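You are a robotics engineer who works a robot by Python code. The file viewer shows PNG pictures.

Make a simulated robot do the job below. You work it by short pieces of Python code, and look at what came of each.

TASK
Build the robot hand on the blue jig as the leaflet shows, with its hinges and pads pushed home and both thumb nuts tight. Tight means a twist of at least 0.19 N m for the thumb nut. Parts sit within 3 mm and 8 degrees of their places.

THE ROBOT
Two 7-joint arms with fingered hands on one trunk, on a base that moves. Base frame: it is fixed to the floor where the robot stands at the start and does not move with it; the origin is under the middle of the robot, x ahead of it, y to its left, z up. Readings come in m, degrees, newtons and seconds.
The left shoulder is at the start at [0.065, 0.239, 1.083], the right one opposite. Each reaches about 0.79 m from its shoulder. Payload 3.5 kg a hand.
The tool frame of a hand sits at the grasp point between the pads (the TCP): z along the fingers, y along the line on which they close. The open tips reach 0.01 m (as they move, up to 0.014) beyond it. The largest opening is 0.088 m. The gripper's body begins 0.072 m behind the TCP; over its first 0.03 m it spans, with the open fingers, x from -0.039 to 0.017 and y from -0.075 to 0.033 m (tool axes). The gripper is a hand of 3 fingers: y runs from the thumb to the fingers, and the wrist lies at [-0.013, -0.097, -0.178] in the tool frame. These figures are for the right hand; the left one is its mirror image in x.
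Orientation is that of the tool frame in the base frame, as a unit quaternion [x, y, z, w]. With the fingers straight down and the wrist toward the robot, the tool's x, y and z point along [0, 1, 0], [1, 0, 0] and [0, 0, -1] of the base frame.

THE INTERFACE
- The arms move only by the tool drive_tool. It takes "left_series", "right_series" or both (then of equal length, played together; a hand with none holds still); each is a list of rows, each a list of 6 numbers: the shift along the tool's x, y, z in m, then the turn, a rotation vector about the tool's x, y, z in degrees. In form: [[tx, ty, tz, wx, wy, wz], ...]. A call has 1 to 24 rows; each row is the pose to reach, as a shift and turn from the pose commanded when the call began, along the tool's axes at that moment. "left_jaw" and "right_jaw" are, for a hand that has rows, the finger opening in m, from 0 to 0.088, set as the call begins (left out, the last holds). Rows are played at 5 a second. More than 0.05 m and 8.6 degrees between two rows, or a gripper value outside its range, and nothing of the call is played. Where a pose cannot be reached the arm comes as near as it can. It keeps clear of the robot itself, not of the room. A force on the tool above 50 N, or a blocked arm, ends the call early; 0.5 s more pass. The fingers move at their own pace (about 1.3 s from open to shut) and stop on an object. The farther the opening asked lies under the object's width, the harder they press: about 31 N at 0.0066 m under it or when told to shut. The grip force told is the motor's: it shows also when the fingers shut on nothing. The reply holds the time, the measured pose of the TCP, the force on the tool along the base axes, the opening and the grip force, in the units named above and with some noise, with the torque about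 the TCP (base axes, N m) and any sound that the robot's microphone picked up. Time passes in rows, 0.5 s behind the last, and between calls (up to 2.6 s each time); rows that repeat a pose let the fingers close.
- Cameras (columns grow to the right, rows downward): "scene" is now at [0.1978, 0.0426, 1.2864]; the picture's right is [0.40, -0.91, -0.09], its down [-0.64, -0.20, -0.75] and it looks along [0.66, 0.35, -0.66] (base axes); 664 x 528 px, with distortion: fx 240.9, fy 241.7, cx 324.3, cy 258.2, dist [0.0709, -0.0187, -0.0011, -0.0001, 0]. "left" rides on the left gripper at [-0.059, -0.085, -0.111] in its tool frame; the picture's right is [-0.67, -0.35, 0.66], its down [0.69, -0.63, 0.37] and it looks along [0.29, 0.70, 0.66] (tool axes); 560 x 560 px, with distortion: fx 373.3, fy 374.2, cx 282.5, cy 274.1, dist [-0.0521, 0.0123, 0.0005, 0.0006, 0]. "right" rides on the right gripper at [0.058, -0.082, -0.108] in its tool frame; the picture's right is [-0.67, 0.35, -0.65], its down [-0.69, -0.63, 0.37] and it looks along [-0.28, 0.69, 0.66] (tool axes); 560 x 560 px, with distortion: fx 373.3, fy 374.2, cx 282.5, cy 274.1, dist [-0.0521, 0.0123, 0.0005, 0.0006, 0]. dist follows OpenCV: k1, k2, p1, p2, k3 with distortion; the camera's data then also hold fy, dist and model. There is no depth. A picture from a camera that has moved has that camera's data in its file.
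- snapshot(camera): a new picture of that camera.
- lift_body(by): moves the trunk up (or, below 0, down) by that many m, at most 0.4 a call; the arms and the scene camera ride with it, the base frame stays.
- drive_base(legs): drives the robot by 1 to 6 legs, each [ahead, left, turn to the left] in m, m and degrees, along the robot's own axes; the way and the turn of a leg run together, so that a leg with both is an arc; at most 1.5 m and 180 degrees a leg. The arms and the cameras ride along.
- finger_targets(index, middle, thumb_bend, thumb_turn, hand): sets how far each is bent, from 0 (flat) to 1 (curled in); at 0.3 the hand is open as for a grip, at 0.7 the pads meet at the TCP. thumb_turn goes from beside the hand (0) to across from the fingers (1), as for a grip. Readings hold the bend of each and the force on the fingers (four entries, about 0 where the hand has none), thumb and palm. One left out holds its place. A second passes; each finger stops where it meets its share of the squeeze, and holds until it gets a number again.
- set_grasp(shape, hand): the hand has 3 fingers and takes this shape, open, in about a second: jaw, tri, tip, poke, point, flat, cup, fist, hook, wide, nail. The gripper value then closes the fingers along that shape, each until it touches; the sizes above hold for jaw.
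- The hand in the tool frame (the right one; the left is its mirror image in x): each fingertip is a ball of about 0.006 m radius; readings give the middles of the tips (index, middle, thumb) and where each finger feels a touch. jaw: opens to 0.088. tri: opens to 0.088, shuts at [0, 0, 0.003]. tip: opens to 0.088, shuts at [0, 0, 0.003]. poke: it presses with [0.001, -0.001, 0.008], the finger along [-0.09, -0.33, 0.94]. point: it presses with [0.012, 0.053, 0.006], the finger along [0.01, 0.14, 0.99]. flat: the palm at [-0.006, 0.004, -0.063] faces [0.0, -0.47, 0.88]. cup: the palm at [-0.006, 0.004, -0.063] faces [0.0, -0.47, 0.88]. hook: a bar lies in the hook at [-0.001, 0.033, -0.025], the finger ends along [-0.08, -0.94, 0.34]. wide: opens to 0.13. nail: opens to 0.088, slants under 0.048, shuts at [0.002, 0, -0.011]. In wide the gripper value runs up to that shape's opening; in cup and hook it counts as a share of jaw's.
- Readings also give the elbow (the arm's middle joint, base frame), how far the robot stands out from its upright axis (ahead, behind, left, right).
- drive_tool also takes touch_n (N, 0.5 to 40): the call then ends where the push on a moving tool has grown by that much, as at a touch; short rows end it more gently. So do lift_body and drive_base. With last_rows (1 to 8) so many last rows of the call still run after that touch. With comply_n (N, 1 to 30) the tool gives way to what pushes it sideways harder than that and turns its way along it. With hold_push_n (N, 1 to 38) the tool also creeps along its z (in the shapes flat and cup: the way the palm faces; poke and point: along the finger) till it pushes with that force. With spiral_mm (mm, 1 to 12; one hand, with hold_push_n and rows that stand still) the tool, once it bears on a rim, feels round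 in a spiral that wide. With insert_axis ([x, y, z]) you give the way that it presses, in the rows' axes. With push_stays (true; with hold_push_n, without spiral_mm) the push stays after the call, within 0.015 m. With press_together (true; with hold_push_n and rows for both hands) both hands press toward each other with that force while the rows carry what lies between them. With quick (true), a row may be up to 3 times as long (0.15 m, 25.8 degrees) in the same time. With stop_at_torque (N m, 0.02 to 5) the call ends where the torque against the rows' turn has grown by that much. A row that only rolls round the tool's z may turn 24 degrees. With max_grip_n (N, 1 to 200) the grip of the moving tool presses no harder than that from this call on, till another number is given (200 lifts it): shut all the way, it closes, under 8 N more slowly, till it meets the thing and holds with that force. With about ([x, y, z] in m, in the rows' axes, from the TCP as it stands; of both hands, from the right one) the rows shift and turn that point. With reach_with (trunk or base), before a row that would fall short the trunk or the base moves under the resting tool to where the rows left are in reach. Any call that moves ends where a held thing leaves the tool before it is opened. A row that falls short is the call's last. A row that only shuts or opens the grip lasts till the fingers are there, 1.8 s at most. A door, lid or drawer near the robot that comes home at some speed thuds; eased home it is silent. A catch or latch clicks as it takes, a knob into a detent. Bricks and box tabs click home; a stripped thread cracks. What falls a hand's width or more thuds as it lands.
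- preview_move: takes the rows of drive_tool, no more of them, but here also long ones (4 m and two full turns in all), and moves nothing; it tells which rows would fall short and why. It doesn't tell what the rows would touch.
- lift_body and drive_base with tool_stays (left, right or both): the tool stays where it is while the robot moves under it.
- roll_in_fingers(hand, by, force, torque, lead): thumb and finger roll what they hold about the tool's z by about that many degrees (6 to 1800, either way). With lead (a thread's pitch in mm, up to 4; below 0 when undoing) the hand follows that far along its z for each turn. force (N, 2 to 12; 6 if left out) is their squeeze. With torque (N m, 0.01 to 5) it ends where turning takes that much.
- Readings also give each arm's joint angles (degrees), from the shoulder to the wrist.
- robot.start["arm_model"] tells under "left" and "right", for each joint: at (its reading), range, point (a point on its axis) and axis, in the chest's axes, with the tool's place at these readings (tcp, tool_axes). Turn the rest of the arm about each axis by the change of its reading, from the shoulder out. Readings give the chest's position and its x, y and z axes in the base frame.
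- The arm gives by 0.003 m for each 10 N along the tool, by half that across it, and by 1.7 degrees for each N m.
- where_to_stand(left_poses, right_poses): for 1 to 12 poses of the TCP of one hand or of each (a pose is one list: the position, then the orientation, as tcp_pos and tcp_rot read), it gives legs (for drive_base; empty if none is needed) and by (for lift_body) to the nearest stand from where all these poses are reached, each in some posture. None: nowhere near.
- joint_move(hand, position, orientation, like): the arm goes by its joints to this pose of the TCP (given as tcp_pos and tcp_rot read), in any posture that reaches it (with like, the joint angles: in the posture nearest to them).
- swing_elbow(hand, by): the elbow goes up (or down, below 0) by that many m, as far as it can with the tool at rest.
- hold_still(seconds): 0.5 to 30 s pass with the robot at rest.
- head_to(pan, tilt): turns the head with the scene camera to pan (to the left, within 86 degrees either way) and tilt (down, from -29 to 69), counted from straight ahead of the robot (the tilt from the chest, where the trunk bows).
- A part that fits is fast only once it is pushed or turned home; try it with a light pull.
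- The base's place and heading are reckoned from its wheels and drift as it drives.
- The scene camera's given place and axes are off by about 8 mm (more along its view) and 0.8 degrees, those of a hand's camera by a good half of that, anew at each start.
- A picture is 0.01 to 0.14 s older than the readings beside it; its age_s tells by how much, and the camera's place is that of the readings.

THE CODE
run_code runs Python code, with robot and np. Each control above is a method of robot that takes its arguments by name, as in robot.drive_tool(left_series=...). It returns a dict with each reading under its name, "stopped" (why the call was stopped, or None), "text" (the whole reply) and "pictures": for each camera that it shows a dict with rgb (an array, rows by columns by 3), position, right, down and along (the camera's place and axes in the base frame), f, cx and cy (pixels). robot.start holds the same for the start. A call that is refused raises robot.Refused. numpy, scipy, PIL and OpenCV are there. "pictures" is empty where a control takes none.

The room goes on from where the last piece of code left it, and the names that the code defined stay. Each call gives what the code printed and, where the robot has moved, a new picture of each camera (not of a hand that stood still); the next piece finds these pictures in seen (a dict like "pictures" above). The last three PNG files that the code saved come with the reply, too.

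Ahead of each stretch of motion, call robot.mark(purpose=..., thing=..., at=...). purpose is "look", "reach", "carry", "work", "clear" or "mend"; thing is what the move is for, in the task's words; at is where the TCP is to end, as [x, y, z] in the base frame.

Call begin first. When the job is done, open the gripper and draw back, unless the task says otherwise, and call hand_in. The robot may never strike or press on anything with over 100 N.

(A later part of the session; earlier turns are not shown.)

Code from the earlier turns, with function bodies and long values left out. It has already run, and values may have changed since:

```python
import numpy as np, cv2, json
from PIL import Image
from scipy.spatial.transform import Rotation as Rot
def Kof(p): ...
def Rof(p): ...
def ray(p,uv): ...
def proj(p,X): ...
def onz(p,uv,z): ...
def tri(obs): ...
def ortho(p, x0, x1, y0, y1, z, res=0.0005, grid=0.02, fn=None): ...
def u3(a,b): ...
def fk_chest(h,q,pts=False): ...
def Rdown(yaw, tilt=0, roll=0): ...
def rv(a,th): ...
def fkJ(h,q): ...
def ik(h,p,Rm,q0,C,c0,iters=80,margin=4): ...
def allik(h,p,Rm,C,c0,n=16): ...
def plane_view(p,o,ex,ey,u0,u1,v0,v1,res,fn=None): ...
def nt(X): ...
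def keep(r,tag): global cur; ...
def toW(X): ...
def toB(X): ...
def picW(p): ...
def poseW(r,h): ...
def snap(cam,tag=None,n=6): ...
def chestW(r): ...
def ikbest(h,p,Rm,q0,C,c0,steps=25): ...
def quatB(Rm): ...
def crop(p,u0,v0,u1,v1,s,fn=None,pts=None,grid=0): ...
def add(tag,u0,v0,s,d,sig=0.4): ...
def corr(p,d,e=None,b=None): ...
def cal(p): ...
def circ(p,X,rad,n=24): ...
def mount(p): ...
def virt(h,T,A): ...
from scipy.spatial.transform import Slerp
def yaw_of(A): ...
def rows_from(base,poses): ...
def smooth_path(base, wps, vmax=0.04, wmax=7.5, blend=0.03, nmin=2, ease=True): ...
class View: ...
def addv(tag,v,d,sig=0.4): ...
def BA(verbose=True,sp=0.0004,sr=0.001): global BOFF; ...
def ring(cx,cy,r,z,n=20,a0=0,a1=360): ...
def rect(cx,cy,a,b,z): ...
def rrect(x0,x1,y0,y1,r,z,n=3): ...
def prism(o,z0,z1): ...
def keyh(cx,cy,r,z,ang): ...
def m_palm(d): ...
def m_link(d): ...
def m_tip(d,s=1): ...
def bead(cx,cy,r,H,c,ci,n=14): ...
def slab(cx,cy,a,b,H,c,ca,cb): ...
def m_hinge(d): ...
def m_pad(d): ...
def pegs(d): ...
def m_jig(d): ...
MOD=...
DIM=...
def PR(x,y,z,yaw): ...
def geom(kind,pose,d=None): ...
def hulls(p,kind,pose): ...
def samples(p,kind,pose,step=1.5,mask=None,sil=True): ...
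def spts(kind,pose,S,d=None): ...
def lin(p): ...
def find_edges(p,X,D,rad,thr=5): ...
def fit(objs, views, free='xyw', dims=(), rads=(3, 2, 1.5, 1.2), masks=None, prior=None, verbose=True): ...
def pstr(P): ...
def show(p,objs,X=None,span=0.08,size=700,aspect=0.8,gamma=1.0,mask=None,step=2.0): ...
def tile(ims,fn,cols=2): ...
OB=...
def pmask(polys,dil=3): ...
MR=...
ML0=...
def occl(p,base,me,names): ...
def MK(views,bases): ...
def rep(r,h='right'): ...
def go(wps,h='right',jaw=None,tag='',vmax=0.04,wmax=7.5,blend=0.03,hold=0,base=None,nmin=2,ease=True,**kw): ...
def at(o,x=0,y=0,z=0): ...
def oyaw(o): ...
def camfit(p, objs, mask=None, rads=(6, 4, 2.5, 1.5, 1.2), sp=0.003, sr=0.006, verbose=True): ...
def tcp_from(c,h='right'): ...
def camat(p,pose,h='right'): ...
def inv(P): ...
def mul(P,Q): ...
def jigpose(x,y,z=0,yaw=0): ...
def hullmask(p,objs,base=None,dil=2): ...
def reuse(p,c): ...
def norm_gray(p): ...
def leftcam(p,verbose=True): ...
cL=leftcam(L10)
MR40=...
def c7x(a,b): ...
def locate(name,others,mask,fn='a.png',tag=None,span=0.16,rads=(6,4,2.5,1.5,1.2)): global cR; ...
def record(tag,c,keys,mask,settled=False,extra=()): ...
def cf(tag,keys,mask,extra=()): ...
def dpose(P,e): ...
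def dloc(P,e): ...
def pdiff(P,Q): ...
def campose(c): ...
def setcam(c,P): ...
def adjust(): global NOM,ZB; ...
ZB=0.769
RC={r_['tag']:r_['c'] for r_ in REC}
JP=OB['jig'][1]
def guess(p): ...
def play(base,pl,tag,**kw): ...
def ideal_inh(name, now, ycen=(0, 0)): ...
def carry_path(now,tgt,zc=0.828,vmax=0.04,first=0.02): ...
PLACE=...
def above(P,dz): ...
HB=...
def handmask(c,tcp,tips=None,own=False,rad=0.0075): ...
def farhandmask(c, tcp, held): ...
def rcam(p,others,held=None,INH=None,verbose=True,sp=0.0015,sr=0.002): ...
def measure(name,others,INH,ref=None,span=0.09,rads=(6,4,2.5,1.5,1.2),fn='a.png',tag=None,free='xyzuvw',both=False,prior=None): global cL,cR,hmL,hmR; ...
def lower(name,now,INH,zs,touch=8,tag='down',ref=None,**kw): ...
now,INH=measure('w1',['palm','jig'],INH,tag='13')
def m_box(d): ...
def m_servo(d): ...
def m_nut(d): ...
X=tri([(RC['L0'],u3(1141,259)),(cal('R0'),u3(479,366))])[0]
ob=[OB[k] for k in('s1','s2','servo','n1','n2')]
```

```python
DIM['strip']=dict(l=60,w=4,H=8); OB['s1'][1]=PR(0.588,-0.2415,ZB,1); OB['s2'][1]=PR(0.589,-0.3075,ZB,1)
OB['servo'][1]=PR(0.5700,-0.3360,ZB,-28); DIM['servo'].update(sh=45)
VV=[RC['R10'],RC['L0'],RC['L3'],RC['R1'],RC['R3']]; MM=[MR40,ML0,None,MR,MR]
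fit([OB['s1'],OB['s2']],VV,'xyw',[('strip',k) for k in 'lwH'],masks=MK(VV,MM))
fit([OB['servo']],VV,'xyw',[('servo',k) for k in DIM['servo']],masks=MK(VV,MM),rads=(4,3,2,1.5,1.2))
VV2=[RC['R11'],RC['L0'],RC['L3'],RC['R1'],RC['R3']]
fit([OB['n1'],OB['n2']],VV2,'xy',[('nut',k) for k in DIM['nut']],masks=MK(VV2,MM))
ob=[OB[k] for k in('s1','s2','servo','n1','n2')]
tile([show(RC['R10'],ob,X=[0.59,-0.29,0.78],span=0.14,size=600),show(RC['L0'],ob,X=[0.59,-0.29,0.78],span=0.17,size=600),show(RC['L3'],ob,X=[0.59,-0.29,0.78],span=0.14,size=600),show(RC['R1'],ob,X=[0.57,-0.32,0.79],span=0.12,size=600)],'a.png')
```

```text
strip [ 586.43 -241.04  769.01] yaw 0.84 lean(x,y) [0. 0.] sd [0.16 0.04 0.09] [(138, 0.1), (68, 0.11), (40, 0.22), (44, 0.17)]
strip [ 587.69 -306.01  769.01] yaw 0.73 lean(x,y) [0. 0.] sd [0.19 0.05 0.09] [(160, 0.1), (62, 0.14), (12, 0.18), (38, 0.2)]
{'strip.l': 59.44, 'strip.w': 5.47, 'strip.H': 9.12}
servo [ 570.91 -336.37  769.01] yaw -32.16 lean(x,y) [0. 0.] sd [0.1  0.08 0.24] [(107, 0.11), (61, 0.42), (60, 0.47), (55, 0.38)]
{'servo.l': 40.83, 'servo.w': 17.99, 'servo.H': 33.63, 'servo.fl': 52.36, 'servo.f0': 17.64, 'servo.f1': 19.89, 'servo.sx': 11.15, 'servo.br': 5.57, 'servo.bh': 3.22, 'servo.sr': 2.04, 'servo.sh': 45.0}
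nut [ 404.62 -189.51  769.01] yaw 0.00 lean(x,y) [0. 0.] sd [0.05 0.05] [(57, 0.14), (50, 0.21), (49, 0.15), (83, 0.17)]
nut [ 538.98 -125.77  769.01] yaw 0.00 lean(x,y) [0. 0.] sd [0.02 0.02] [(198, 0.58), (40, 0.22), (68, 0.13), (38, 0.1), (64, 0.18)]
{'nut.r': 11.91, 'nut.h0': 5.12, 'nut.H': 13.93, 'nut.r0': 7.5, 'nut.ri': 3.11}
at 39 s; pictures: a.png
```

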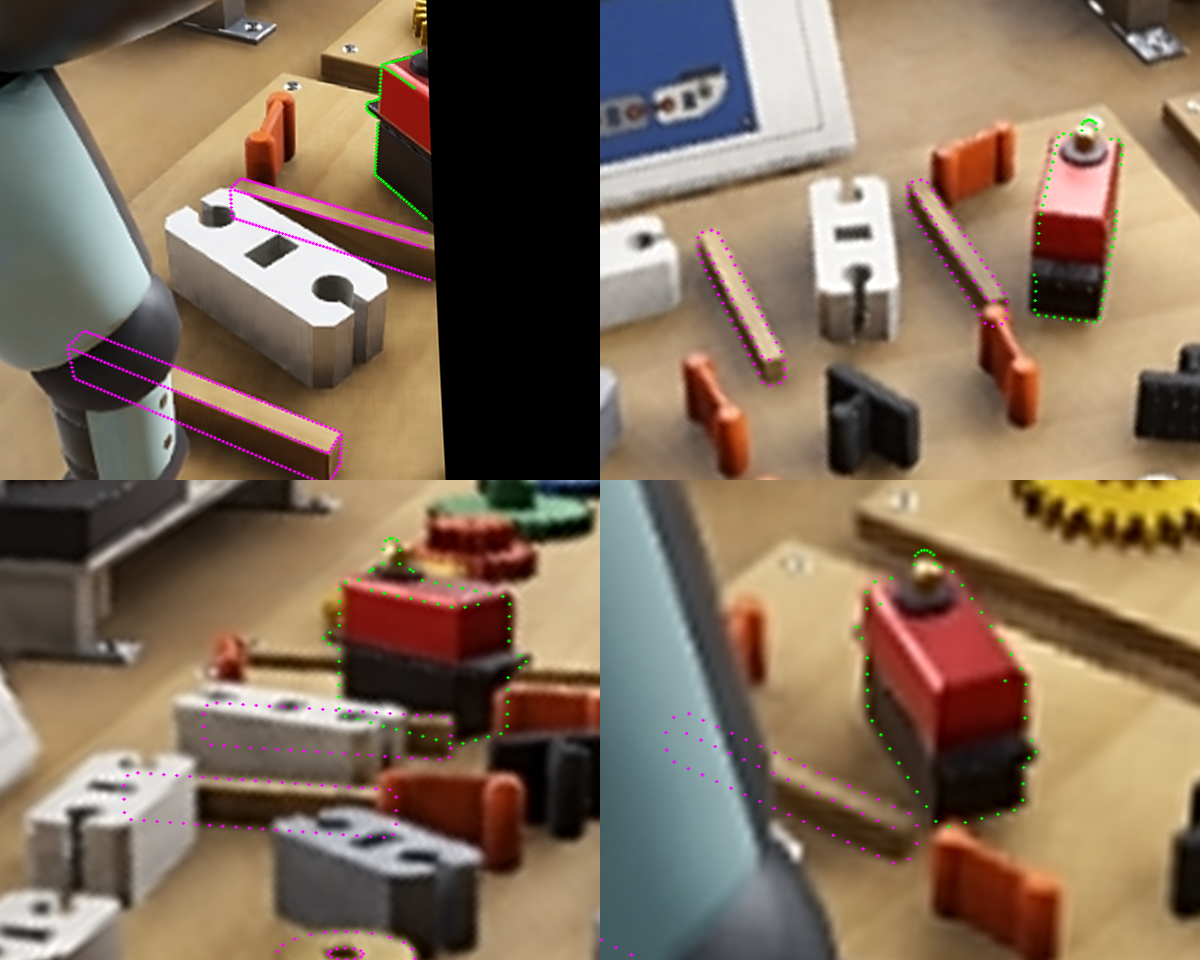

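```python
OB['w1'][1]=above((OB['w1'][1][0],Rot.from_euler('z',oyaw(OB['w1']),degrees=True).as_matrix()),0)
def chain(w,tips=None):
    h=w/2
    tips=np.array([[.006,h+.0063,.003],[-.0095,h+.0068,.0033],[0,-h-.007,.003]]) if tips is None else np.array(tips); ch=[]
    for k in(0,1):
        t=tips[k]; ch.append([(t,.0062),(t+[0,.008,-.010],.007),(t+[0,.0155,-.032],.0075),(np.array([t[0]*1.4,.027,-.066]),.009),(np.array([t[0],-.02,-.095]),.014)])
    t=tips[2]; ch.append([(t,.007),(t+[0,-.0075,-.015],.0075),(np.array([-.002,-.027-.25*w,-.041]),.009),(np.array([-.004,-.024,-.068]),.014)])
    P=[];Rr=[]
    for c_ in ch:
        for (a,ra),(b,rb) in zip(c_[:-1],c_[1:]):
            for s in np.linspace(0,1,7): P.append(a*(1-s)+b*s); Rr.append(ra*(1-s)+rb*s)
    return np.array(P),np.array(Rr)
from scipy.spatial import ConvexHull
def sdist(o,P):
    d=np.full(len(P),9.)
    for c in geom(o[0],o[1])[0]:
        E=ConvexHull(c,qhull_options='QJ').equations; d=np.minimum(d,(P@E[:,:3].T+E[:,3]).max(1))
    return d
def clearance(poses,w,skip=(),tips=None,lim=0.012):
    P,Rr=chain(w,tips); Q=np.vstack([P@A.T+T for T,A in poses]); RR=np.tile(Rr,len(poses)); out={}
    for k,o in OB.items():
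        if k in skip: continue
        if np.linalg.norm(Q[:,:2]-o[1][0][:2],axis=1).min()>0.09 and k!='jig': continue
        d=(sdist(o,Q)-RR).min()
        if d<lim: out[k]=float(round(d*1000,1))
    d=(((0.6597+(Q[:,2]-0.7762)*0.582)-Q[:,0])*0.864-RR).min()
    if d<lim: out['leaflet']=float(round(d*1000,1))
    return out
def transit(now,pre,zc=0.825,rise=0.02,hold=2,vmax=0.04):
    A0,A1=now[1],pre[1]; sl=Slerp([0,1],Rot.from_matrix([A0,A1])); d=pre[0]-now[0]; d[2]=0; u=d/np.linalg.norm(d)
    b=np.r_[(now[0]+u*0.02)[:2],zc]; c=np.r_[(pre[0]-u*0.015)[:2],max(zc,pre[0][2])]
    return [now]*hold+smooth_path(now,[(now[0]+[0,0,rise],A0),(b,sl(0.05).as_matrix()),(c,sl(0.96).as_matrix()),pre],vmax=vmax,blend=0.015)
GP=(np.r_[at(OB['w2'],0,1.0)[:2],0.786],Rdown(oyaw(OB['w2'])+90))
print(clearance([GP,above(GP,10),above(GP,25)],0.034))
pl=transit(now,above(GP,26),zc=0.828); print(len(pl),clearance(pl[3:],0.034))
robot.mark(purpose='reach',thing='second white link',at=list(toB(GP[0])))
r=play(now,pl,'to w2',right_jaw=0.034)
def locate(name,others,fn='a.png',tag=None,span=0.13,rads=(6,4,2.5,1.5,1.2),free='xyw'):
    global cR,hmR
    pR=snap('right',tag and 'R'+tag); o=OB[name]; P0=o[1]
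    cR,hmR=rcam(pR,others); now=tcp_from(cR)
    fit([o],[cR],free,masks=[occl(cR,hmR,o,list(OB))],rads=rads)
    I=mul(inv(now),o[1]); print('moved',((o[1][0]-P0[0])*1000).round(1),'tcp',(now[0]*1000).round(1),'yaw %.2f'%yaw_of(now[1]),'lean',np.degrees(now[1][:2,2]).round(2),'| part in tool',(I[0]*1000).round(1),'dyaw %.2f'%(oyaw(o)-yaw_of(now[1])))
    if fn: Image.fromarray(show(cR,[o]+[OB[k] for k in others],span=span,size=700,mask=hmR,step=2.5)).save(fn)
    return now
now=locate('w2',['s1','s2','h3','h4','p1','g2','tF'],tag='14')
```

```text
{'w2': 5.0, 's1': 1.9, 's2': -1.5, 'servo': 11.4}
14 {}
t 44.2 stop: None | tcp [ 586.8 -274.8  814.7] yaw 73.91 lean [0.23 0.41] F [-0.7  0.1 -0.4] M [-0.02  0.   -0.01] w 0.0338 grip 0.0 
   ff [0.1, 0.0, 0.0, 0.1, 0.0, 0.0] tips [[6.2, 23.4, 2.5], [-10.8, 22.9, 2.6], [0.4, -24.2, 1.6]] q [54.6, 43.1, -41.9, 48.5, 122.4, -79.5, -53.3]
   extra {"right joints allow a turn about the tool's z of": [190.0, -10.0]}
cam shift mm [0.31 1.06 0.16] mrad [-0.01 -2.64  0.06] n 1383 med 0.23
white [ 589.42 -275.45  769.01] yaw -15.92 lean(x,y) [0. 0.] sd [0.02 0.02 0.08] [(288, 0.15)]
moved [-0.   0.3  0. ] tcp [ 588.1 -272.9  813.9] yaw 73.84 lean [0.38 0.26] | part in tool [-1.8 -2.3 44.9] dyaw -89.76
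at 44 s; pictures: scene, right, a.png
```

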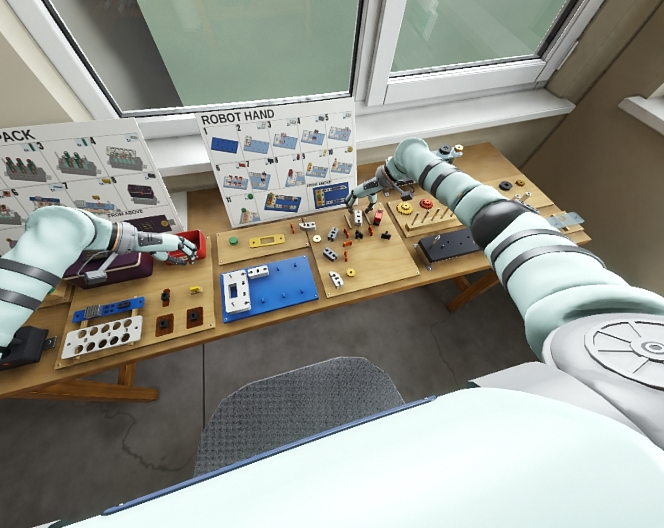

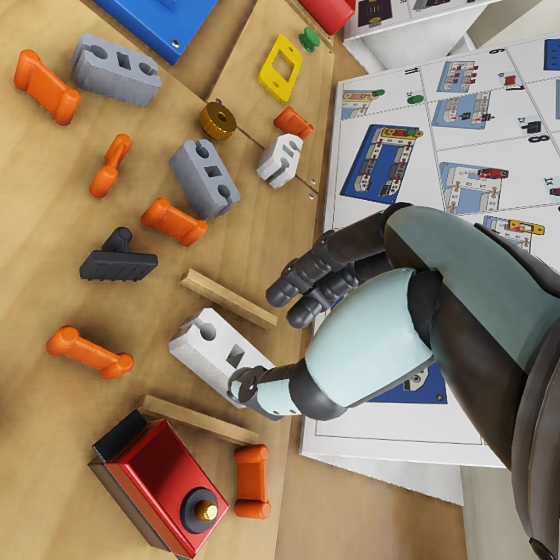

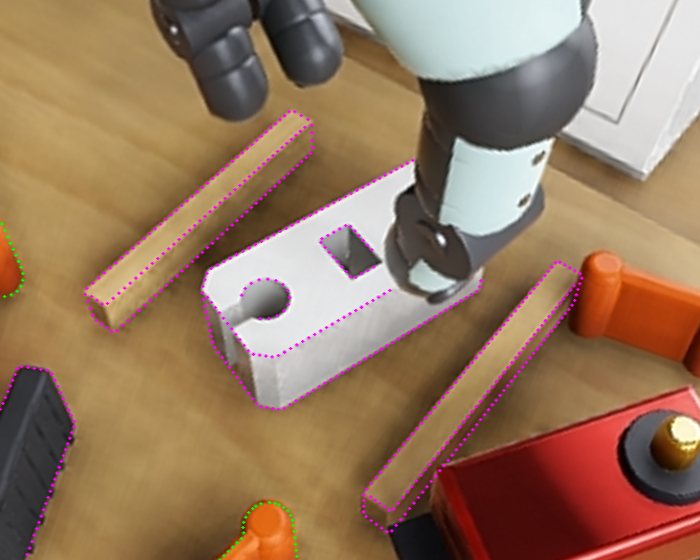

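```python
RC['R14']=cR; HM={'R14':hmR}
GP=(np.r_[at(OB['w2'],1.0,0.8)[:2],0.786],Rdown(oyaw(OB['w2'])+90))
def descend(now,GP,zs=(20,12,5,0),jaw=None,tag='descend',**kw):
    if jaw is not None: kw['right_jaw']=jaw
    return play(now,[above(GP,z) for z in zs],tag,**kw)
r=descend(now,GP,jaw=0.030)
now=locate('w2',['s1','s2','h3','h4','p1','g2','tF'],tag='15',fn=None)
```

```text
t 45.2 stop: None | tcp [ 591.  -279.4  783.8] yaw 74.37 lean [-0.47  0.  ] F [-0.8 -0.2  1.2] M [0.02 0.01 0.  ] w 0.0298 grip 0.0 
   ff [0.0, 0.0, 0.0, 0.0, 0.2, 0.1] tips [[5.4, 20.7, 3.1], [-9.0, 20.9, 4.0], [-0.6, -21.1, 2.2]] q [56.1, 37.8, -41.1, 36.9, 122.3, -80.4, -60.7]
   extra {"right joints allow a turn about the tool's z of": [180.0, 0.0]}
cam shift mm [-0.26  0.63 -0.14] mrad [-1.06 -2.56 -2.59] n 1313 med 0.24
white [ 589.37 -275.45  769.01] yaw -16.11 lean(x,y) [0. 0.] sd [0.02 0.02 0.1 ] [(263, 0.19)]
moved [-0. -0.  0.] tcp [ 590.3 -276.2  783.3] yaw 74.30 lean [-0.35  0.03] | part in tool [ 1.1  0.5 14.3] dyaw -90.41
at 45 s; pictures: scene, right
```

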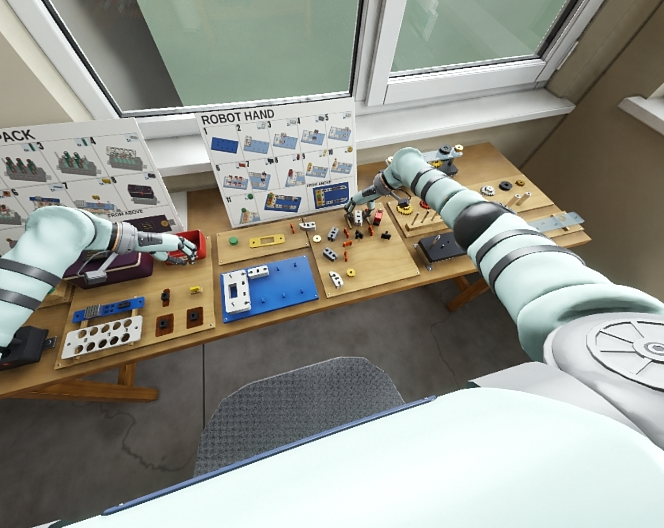

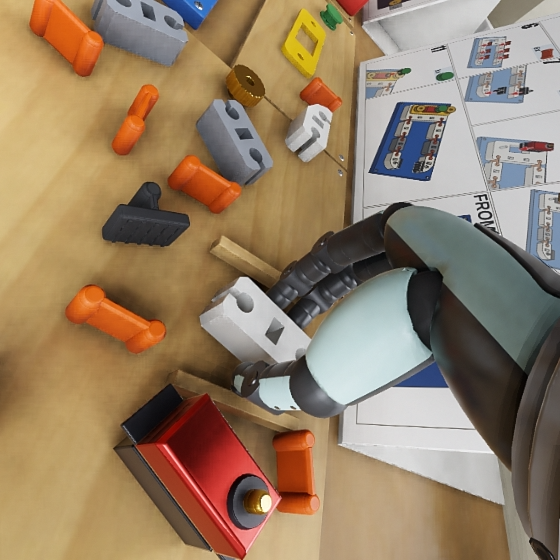

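```python
RC['R15']=cR; HM['R15']=hmR
def pick_carry(name,now,what,hover=24,ycen=(0,0),flip=False,jaw=0.005,grip=12,zc=0.828,nh=4):
    INH=ideal_inh(name,now,ycen); P=PLACE[name]
    if flip: P=mul(P,PR(0,0,0,180)); PLACE[name]=P
    tgt=mul(above(P,hover),inv(INH)); print('target',tgt[0],yaw_of(tgt[1]))
    robot.mark(purpose='carry',thing=what,at=list(toB(tgt[0]-[0,0,hover*1e-3])))
    pl=[now]*nh+[above(now,5)]+carry_path(above(now,5),tgt,zc=zc); print(len(pl))
    play(now,pl,'carry '+name,right_jaw=jaw,max_grip_n=grip); return INH
INH=pick_carry('w2',now,'second white link')
now,INH=measure('w2',['palm','jig','w1'],INH,tag='16',both=True)
```

```text
target [0.3841 0.0555 0.8098] 0.8458757070344096
17
t 50.4 stop: None | tcp [384.2  52.6 812.3] yaw 0.65 lean [0.18 0.14] F [-0.4  0.7 -0.6] M [ 0.    0.   -0.03] w 0.0194 grip 11.9 
   ff [6.2, 3.6, 0.0, 0.1, 10.0, 0.0] tips [[4.5, 14.7, 2.2], [-10.1, 15.8, 2.4], [-0.1, -15.2, 1.8]] q [35.1, 6.7, -59.2, 104.9, 34.6, -120.7, 108.8]
   extra {'right_touch': [[0.0054, 0.0111, 0.003], [-0.0095, 0.0103, 0.0031], [-0.0009, -0.0104, 0.0023]], "right joints allow a turn about the tool's z of": [20.0, -320.0]}
cam shift mm [1.26 0.51 0.75] mrad [1.01 1.93 0.75] n 1750 med 0.25
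white [386.21  54.76 797.76] yaw -90.94 lean(x,y) [0.   1.24] sd [0.05 0.03 0.03 0.07 0.13 0.09] [(213, 0.17), (202, 0.21)]
OFF its place (W axes): [ 2.16 -1.76 26.27] yaw -1.78 lean(x,y) [0.   1.24] | tcp [386.4  53.9 811.5]
   single [ 2.25 -1.8  26.27] yaw -1.64 lean(x,y) [-0.    1.24]
   single [ 2.07 -1.59 26.27] yaw -1.68 lean(x,y) [-0.    1.24]
   in tool [ 0.8 -0.2 13.7]
at 50 s; pictures: scene, right, a.png
```

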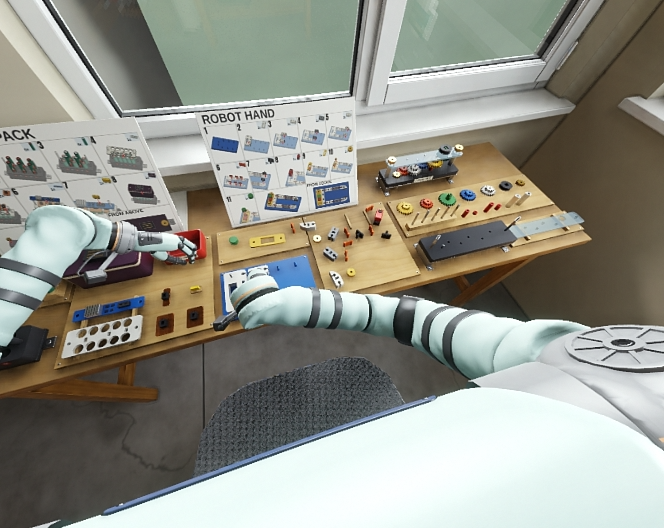

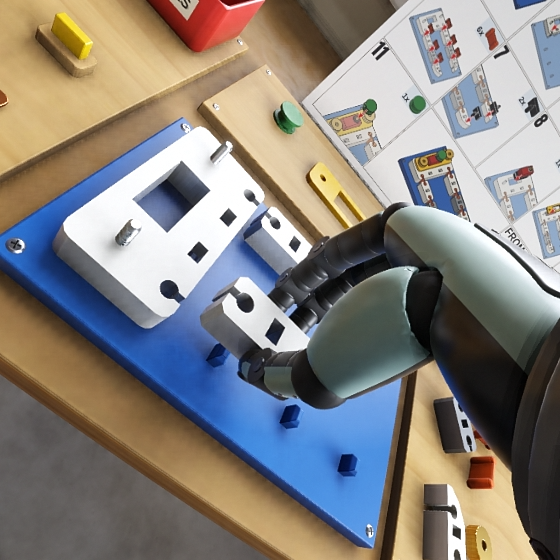

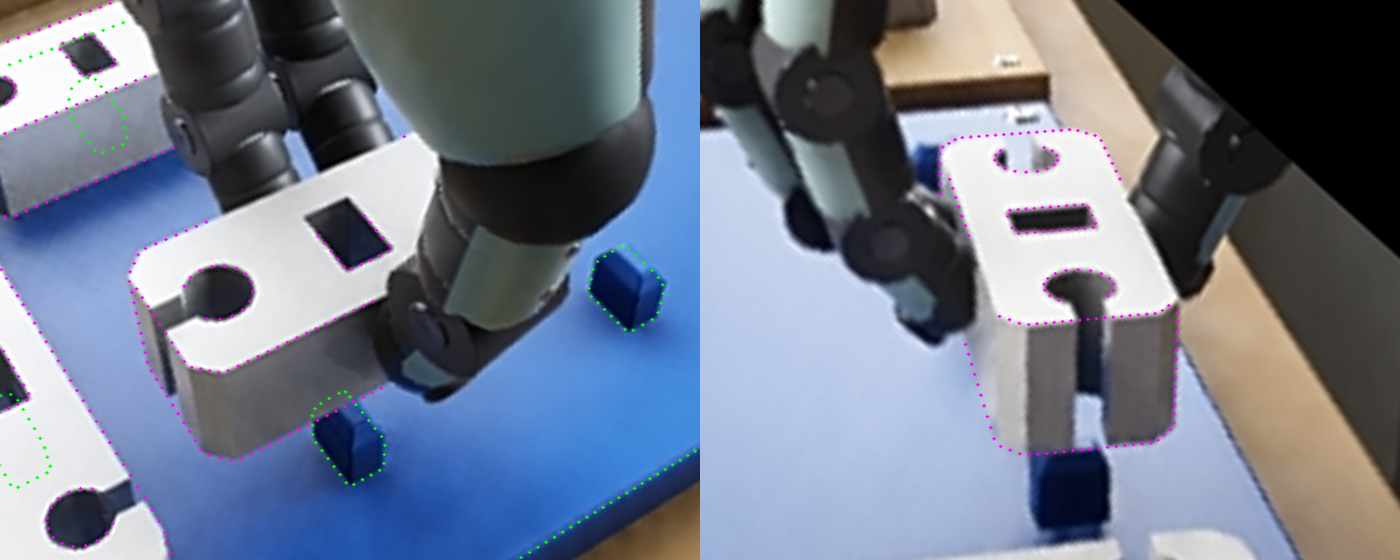

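```python
r,last=lower('w2',now,INH,[21,16,12.5,10,7.5,5,2.5,0.5,-0.7])
now,INH=measure('w2',['palm','jig','w1'],INH,tag='17')
```

```text
t 52.6 stop: None | tcp [381.8  54.3 784.1] yaw 2.36 lean [0.43 1.1 ] F [-0.9 -1.   5.3] M [-0.04  0.01 -0.01] w 0.0187 grip 12.0 
   ff [6.8, 4.4, 0.0, 0.1, 11.6, 0.0] tips [[4.5, 14.7, 2.2], [-9.2, 14.1, 3.1], [-0.1, -15.2, 1.8]] q [35.3, 8.8, -62.9, 102.1, 30.8, -112.1, 107.8]
   extra {'right_touch': [[0.0054, 0.0115, 0.0037], [-0.0089, 0.0106, 0.0024], [0.0004, -0.0106, 0.002]], "right joints allow a turn about the tool's z of": [30.0, -80.0]}
cam shift mm [ 0.89 -0.53  0.33] mrad [-0.52  1.47 -0.06] n 1759 med 0.26
white [384.27  56.52 771.54] yaw -88.09 lean(x,y) [0.18 0.04] sd [0.05 0.03 0.03 0.08 0.14 0.09] [(208, 0.16), (164, 0.17)]
OFF its place (W axes): [ 0.22 -0.    0.05] yaw 1.06 lean(x,y) [0.18 0.04] | tcp [384.5  55.7 784.5]
   in tool [ 0.6 -0.3 12.9]
at 53 s; pictures: scene, right, a.png
```

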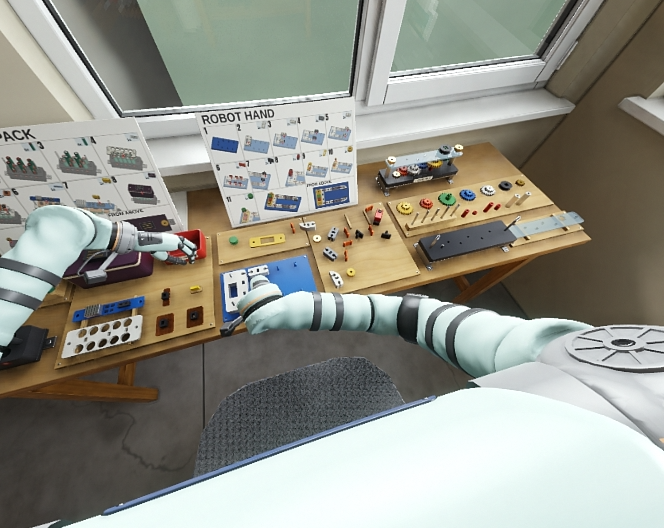

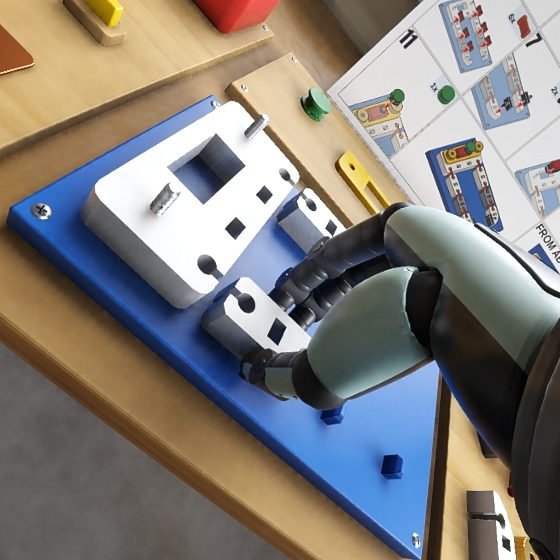

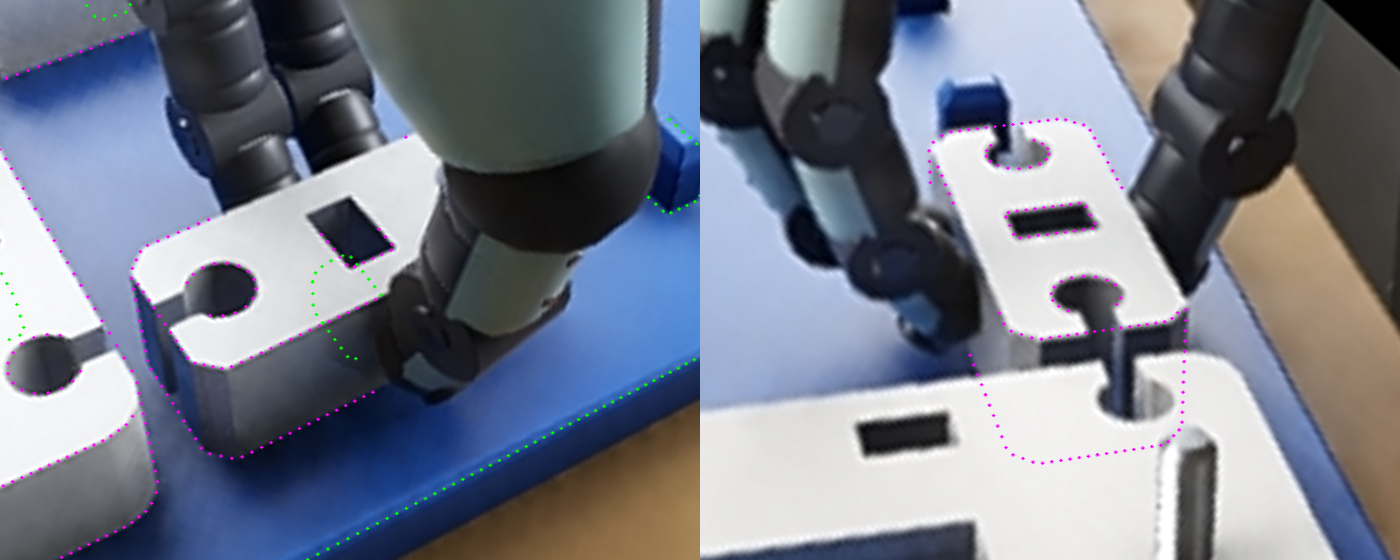

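```python
def flat(P,z=None): return PR(P[0][0],P[0][1],P[0][2] if z is None else z,np.degrees(np.arctan2(P[1][1,0],P[1][0,0])))
OB['w2'][1]=flat(OB['w2'][1])
def grasp_pose(name,z,dyaw=90,x=0,y=0,tx=-1.5):
    A=Rdown(oyaw(OB[name])+dyaw); return (np.r_[at(OB[name],x,y)[:2],z]-A[:,0]*tx*1e-3,A)
GP=grasp_pose('g2',0.7850)
print(clearance([GP,above(GP,10),above(GP,25)],0.034))
pl=transit(now,above(GP,24),zc=0.825); print(len(pl),clearance(pl[3:],0.034))
robot.mark(purpose='reach',thing='grey link',at=list(toB(GP[0])))
r=play(now,pl,'to g2',right_jaw=0.034)
now=locate('g2',['s1','g1','h4','h5','n2','tF','h1'],tag='18')
```

```text
{'g2': 6.0, 'h4': 10.2}
11 {'g2': 12.0}
t 57.3 stop: None | tcp [ 542.8 -181.   806.7] yaw 51.46 lean [-0.36  0.3 ] F [ 0.2 -0.1  0. ] M [0.02 0.01 0.01] w 0.0345 grip 0.2 
   ff [0.0, 0.0, 0.0, 0.1, 0.0, 0.0] tips [[5.4, 23.5, 3.3], [-9.1, 22.5, 3.7], [0.6, -23.3, 2.0]] q [49.8, 50.7, -55.6, 84.6, 89.7, -50.4, -3.5]
   extra {"right joints allow a turn about the tool's z of": [160.0, -80.0]}
cam shift mm [1.23 0.37 1.01] mrad [-3.19 -0.48  0.35] n 1304 med 0.30
grey [ 546.37 -179.05  769.01] yaw -38.77 lean(x,y) [0. 0.] sd [0.02 0.02 0.12] [(266, 0.19)]
moved [0.1 0.1 0. ] tcp [ 543.6 -178.3  806.6] yaw 51.45 lean [-0.35  0.16] | part in tool [-2.9  1.2 37.6] dyaw -90.23
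at 57 s; pictures: scene, right, a.png
```

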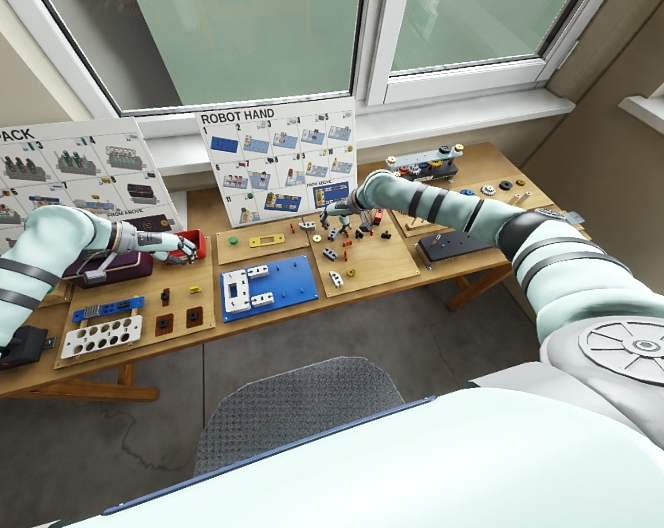

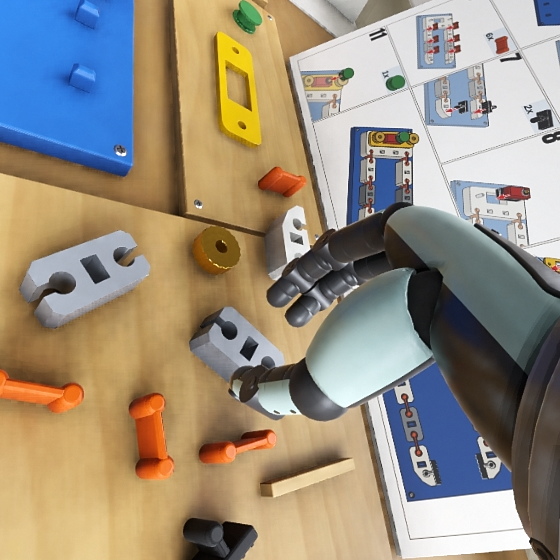

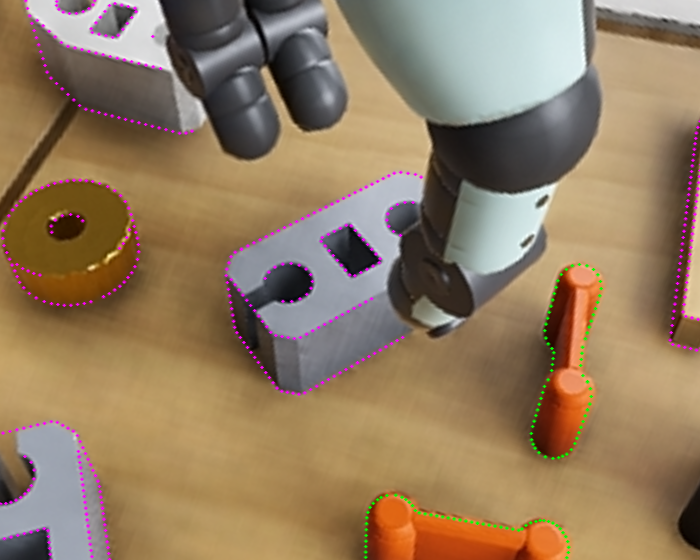

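```python
RC['R18']=cR; HM['R18']=hmR
PLACE['g2'],PLACE['g1']=jigpose(94,42),jigpose(94,-42)
GP=grasp_pose('g2',0.7848)
r=descend(now,GP,zs=(15,7,2,0))
now=locate('g2',['s1','g1','h4','h5','n2','tF','h1'],tag='19',fn=None); RC['R19']=cR; HM['R19']=hmR
I=mul(inv(now),OB['g2'][1])[0]*1000
assert abs(I[0]+1.5)<3 and abs(I[1])<3 and 12<I[2]<17.5
INH=pick_carry('g2',now,'grey link')
now,INH=measure('g2',['palm','jig','w1','w2'],INH,tag='20',both=True)
```

```text
t 58.6 stop: None | tcp [ 543.5 -178.9  784.5] yaw 51.46 lean [0.1  0.21] F [-0.1  0.2 -0.2] M [ 0.02 -0.01  0.02] w 0.0345 grip 0.1 
   ff [0.0, 0.0, 0.1, 0.0, 0.0, 0.0] tips [[5.4, 23.5, 3.3], [-9.1, 22.5, 3.7], [0.6, -23.3, 2.0]] q [48.5, 48.1, -56.0, 81.3, 88.0, -48.1, -6.3]
   extra {"right joints allow a turn about the tool's z of": [160.0, -70.0]}
cam shift mm [ 0.3  -0.35 -0.07] mrad [-1.8  -0.67  0.  ] n 1388 med 0.32
grey [ 546.38 -179.05  769.01] yaw -38.70 lean(x,y) [0. 0.] sd [0.02 0.02 0.13] [(245, 0.18)]
moved [ 0. -0.  0.] tcp [ 545.1 -175.9  784.2] yaw 51.47 lean [0.06 0.09] | part in tool [-3.  -1.7 15.2] dyaw -90.17
target [0.4688 0.0078 0.8107] 0.8458757070344096
14
t 63.1 stop: None | tcp [468.2   3.7 810.6] yaw 0.97 lean [0.09 0.07] F [-0.2  1.1 -0.4] M [-0.01 -0.02 -0.01] w 0.0203 grip 11.8 
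   ff [5.6, 4.1, 0.0, 0.0, 9.6, 0.0] tips [[3.7, 14.8, 2.6], [-9.8, 15.0, 2.0], [0.2, -15.2, 2.0]] q [45.8, 18.0, -57.5, 98.2, 41.6, -105.3, 102.5]
   extra {'right_touch': [[0.0049, 0.0104, 0.0028], [-0.01, 0.0105, 0.0023], [-0.0016, -0.0114, 0.0019]], "right joints allow a turn about the tool's z of": [50.0, -170.0]}
cam shift mm [ 0.31 -0.38 -0.32] mrad [-1.67 -1.79  4.66] n 1479 med 0.19
grey [470.34   2.27 795.74] yaw -92.23 lean(x,y) [ 0.5  -0.74] sd [0.07 0.04 0.04 0.1  0.17 0.18] [(153, 0.16), (117, 0.14)]
OFF its place (W axes): [ 1.51 -2.5  24.26] yaw -3.07 lean(x,y) [ 0.5  -0.74] | tcp [470.7   5.6 809.9]
   single [ 1.58 -2.51 24.26] yaw -2.89 lean(x,y) [ 0.5  -0.74]
   single [ 1.3  -2.49 24.26] yaw -2.87 lean(x,y) [ 0.5  -0.74]
   in tool [-3.3 -0.5 14.1]
at 63 s; pictures: scene, right, a.png
```

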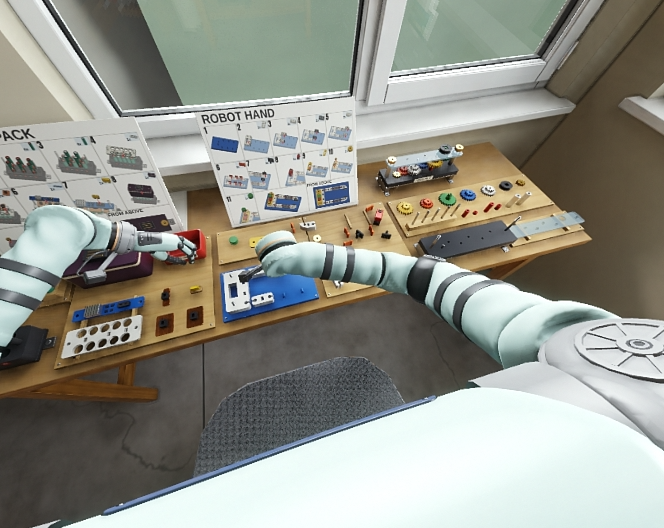

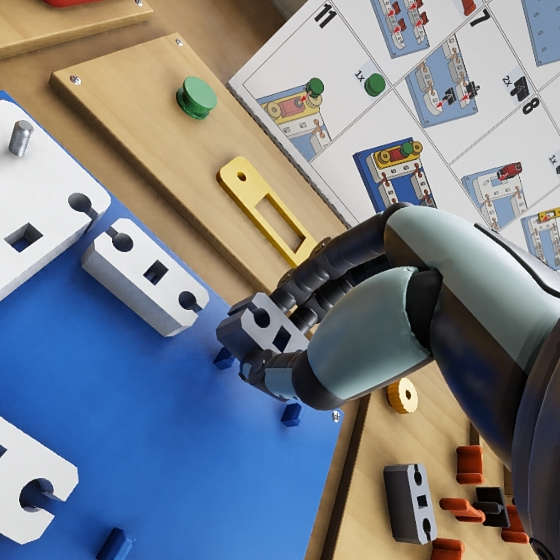

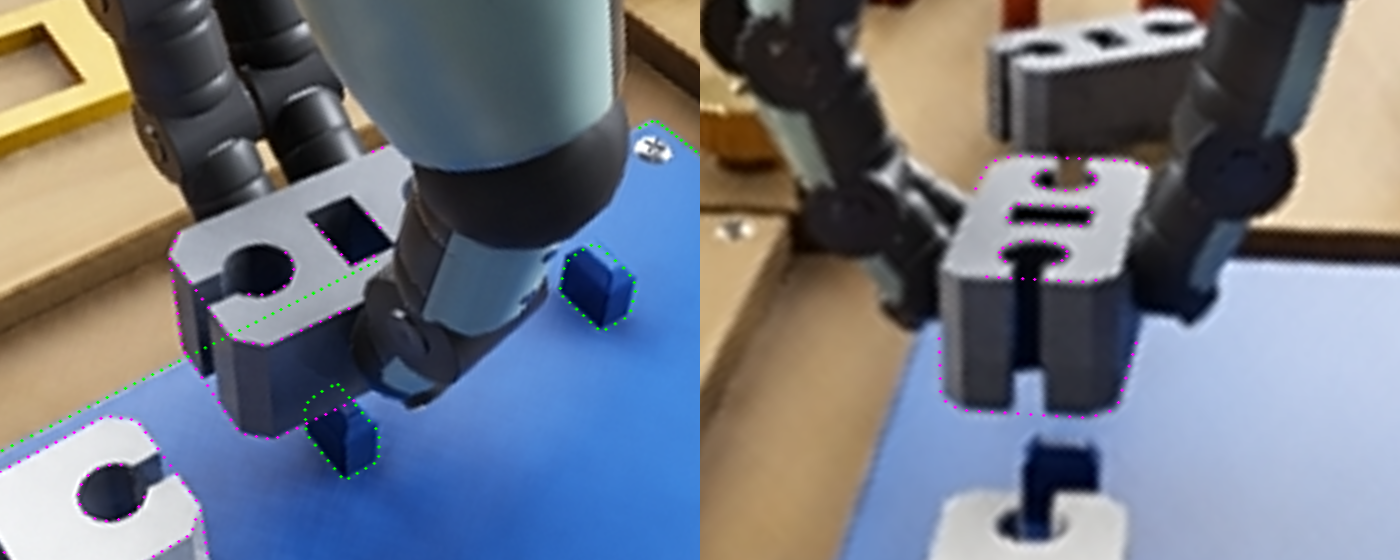

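```python
r=play(now,[mul(above(PLACE['g2'],z),inv(INH)) for z in(21,17,13.5)],'align g2')
now,INH=measure('g2',['palm','jig','w1','w2'],INH,tag='21',fn=None)
def off(name): P=OB[name][1]; Q=PLACE[name]; return (P[0]-Q[0])*1000
assert np.linalg.norm(off('g2')[:2])<2.5
r,last=lower('g2',now,INH,[11.5,9.5,7,4.5,2,0.3,-0.5])
now,INH=measure('g2',['palm','jig','w1','w2'],INH,tag='22')
```

```text
t 64.2 stop: None | tcp [465.8   6.9 800.6] yaw 3.93 lean [ 0.67 -0.79] F [-0.5 -0.1 -1.1] M [ 0.01 -0.02 -0.01] w 0.0203 grip 11.9 
   ff [5.4, 4.1, 0.0, 0.0, 9.6, 0.1] tips [[3.7, 14.8, 2.6], [-9.8, 15.0, 2.0], [0.2, -15.2, 2.0]] q [46.8, 18.8, -60.5, 97.3, 40.2, -101.6, 101.0]
   extra {'right_touch': [[0.0056, 0.0105, 0.003], [-0.0092, 0.011, 0.0031], [-0.001, -0.0106, 0.0019]], "right joints allow a turn about the tool's z of": [50.0, -160.0]}
cam shift mm [ 0.76 -0.04 -0.38] mrad [-1.33  0.11  3.96] n 1546 med 0.20
grey [468.58   5.5  785.49] yaw -89.19 lean(x,y) [0.21 0.16] sd [0.06 0.04 0.04 0.1  0.17 0.17] [(151, 0.15), (119, 0.11)]
OFF its place (W axes): [-0.25  0.73 14.  ] yaw -0.04 lean(x,y) [0.21 0.16] | tcp [468.6   9.1 799.6]
   in tool [-3.3 -0.5 14.2]
t 65.9 stop: None | tcp [465.3   5.8 785.5] yaw 3.68 lean [ 0.67 -0.79] F [ 0.3 -1.  -0.4] M [ 0.01 -0.02 -0.02] w 0.0196 grip 11.9 
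   ff [5.4, 4.3, 0.0, 0.0, 10.1, 0.0] tips [[3.7, 14.8, 2.6], [-9.6, 14.5, 3.2], [-1.2, -15.0, 2.4]] q [46.3, 18.5, -61.6, 95.2, 38.2, -98.7, 100.5]
   extra {'right_touch': [[0.004, 0.0112, 0.003], [-0.0089, 0.0106, 0.0034], [-0.0014, -0.0103, 0.0016]], "right joints allow a turn about the tool's z of": [60.0, -160.0]}
cam shift mm [0.71 0.73 0.96] mrad [0.05 1.87 4.26] n 1539 med 0.21
grey [468.97   4.86 771.86] yaw -87.46 lean(x,y) [0.18 0.14] sd [0.07 0.05 0.05 0.13 0.2  0.21] [(145, 0.18), (113, 0.16)]
OFF its place (W axes): [0.14 0.09 0.37] yaw 1.69 lean(x,y) [0.18 0.14] | tcp [469.3   8.8 786. ]
   in tool [-3.7 -0.7 14.2]
at 66 s; pictures: scene, right, a.png
```

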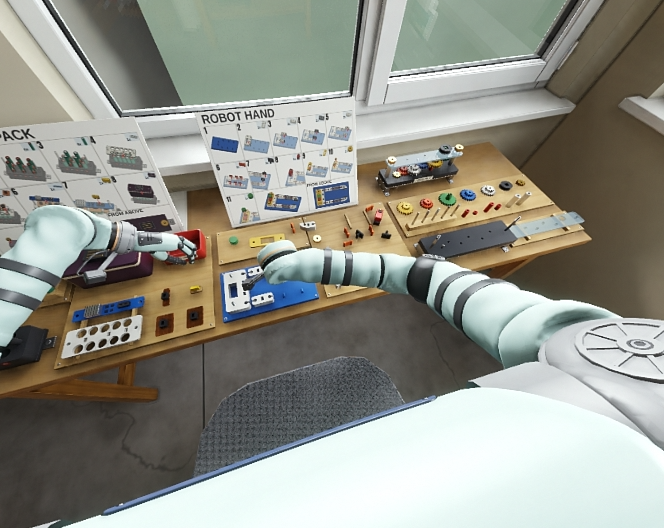

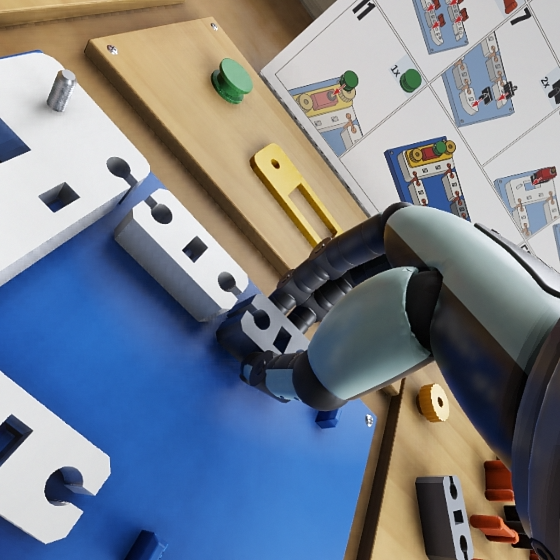

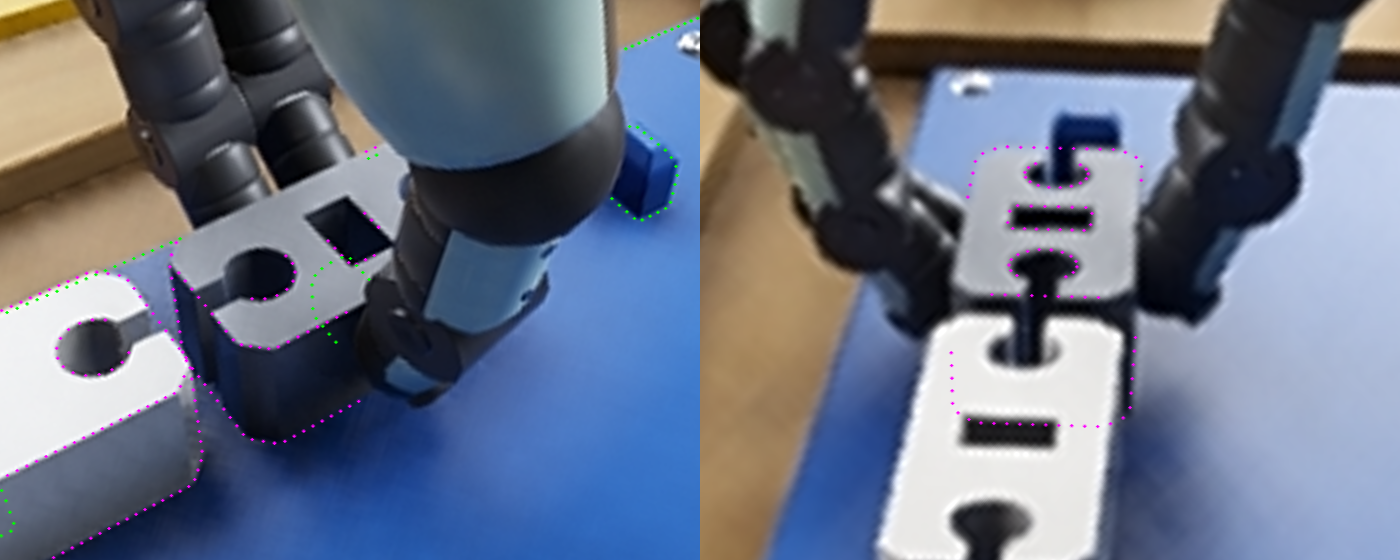

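```python
OB['g2'][1]=flat(OB['g2'][1],JP[0][2])
GP=grasp_pose('g1',0.7850)
print(clearance([GP,above(GP,10),above(GP,25)],0.034))
pl=transit(now,above(GP,22),zc=0.825); print(len(pl),clearance(pl[3:],0.034))
robot.mark(purpose='reach',thing='second grey link',at=list(toB(GP[0])))
r=play(now,pl,'to g1',right_jaw=0.034)
now=locate('g1',['h6','h5','n2','n1','tN','jig'],tag='23'); RC['R23']=cR; HM['R23']=hmR
```

```text
{'g1': 6.0}
20 {'g1': 10.0}
t 71.3 stop: None | tcp [ 473.3 -155.4  806. ] yaw 122.90 lean [-0.08  0.45] F [-0.   0.3  0.2] M [ 0.03 -0.02  0.02] w 0.0346 grip 0.0 
   ff [0.1, 0.1, 0.0, 0.0, 0.1, 0.0] tips [[4.8, 22.9, 2.8], [-9.3, 23.1, 4.0], [-1.1, -23.8, 2.0]] q [59.5, 43.1, -63.4, 71.2, 135.3, -90.1, -67.9]
   extra {"right joints allow a turn about the tool's z of": [210.0, -170.0]}
cam shift mm [0.96 1.33 0.14] mrad [-1.67 -1.7   0.57] n 1182 med 0.33
grey [ 477.47 -149.67  769.01] yaw 33.39 lean(x,y) [0. 0.] sd [0.02 0.02 0.12] [(268, 0.18)]
moved [0.1 0.1 0. ] tcp [ 474.3 -152.3  805.6] yaw 122.94 lean [0.16 0.43] | part in tool [-3.9  0.3 36.7] dyaw -89.55
at 71 s; pictures: scene, right, a.png
```

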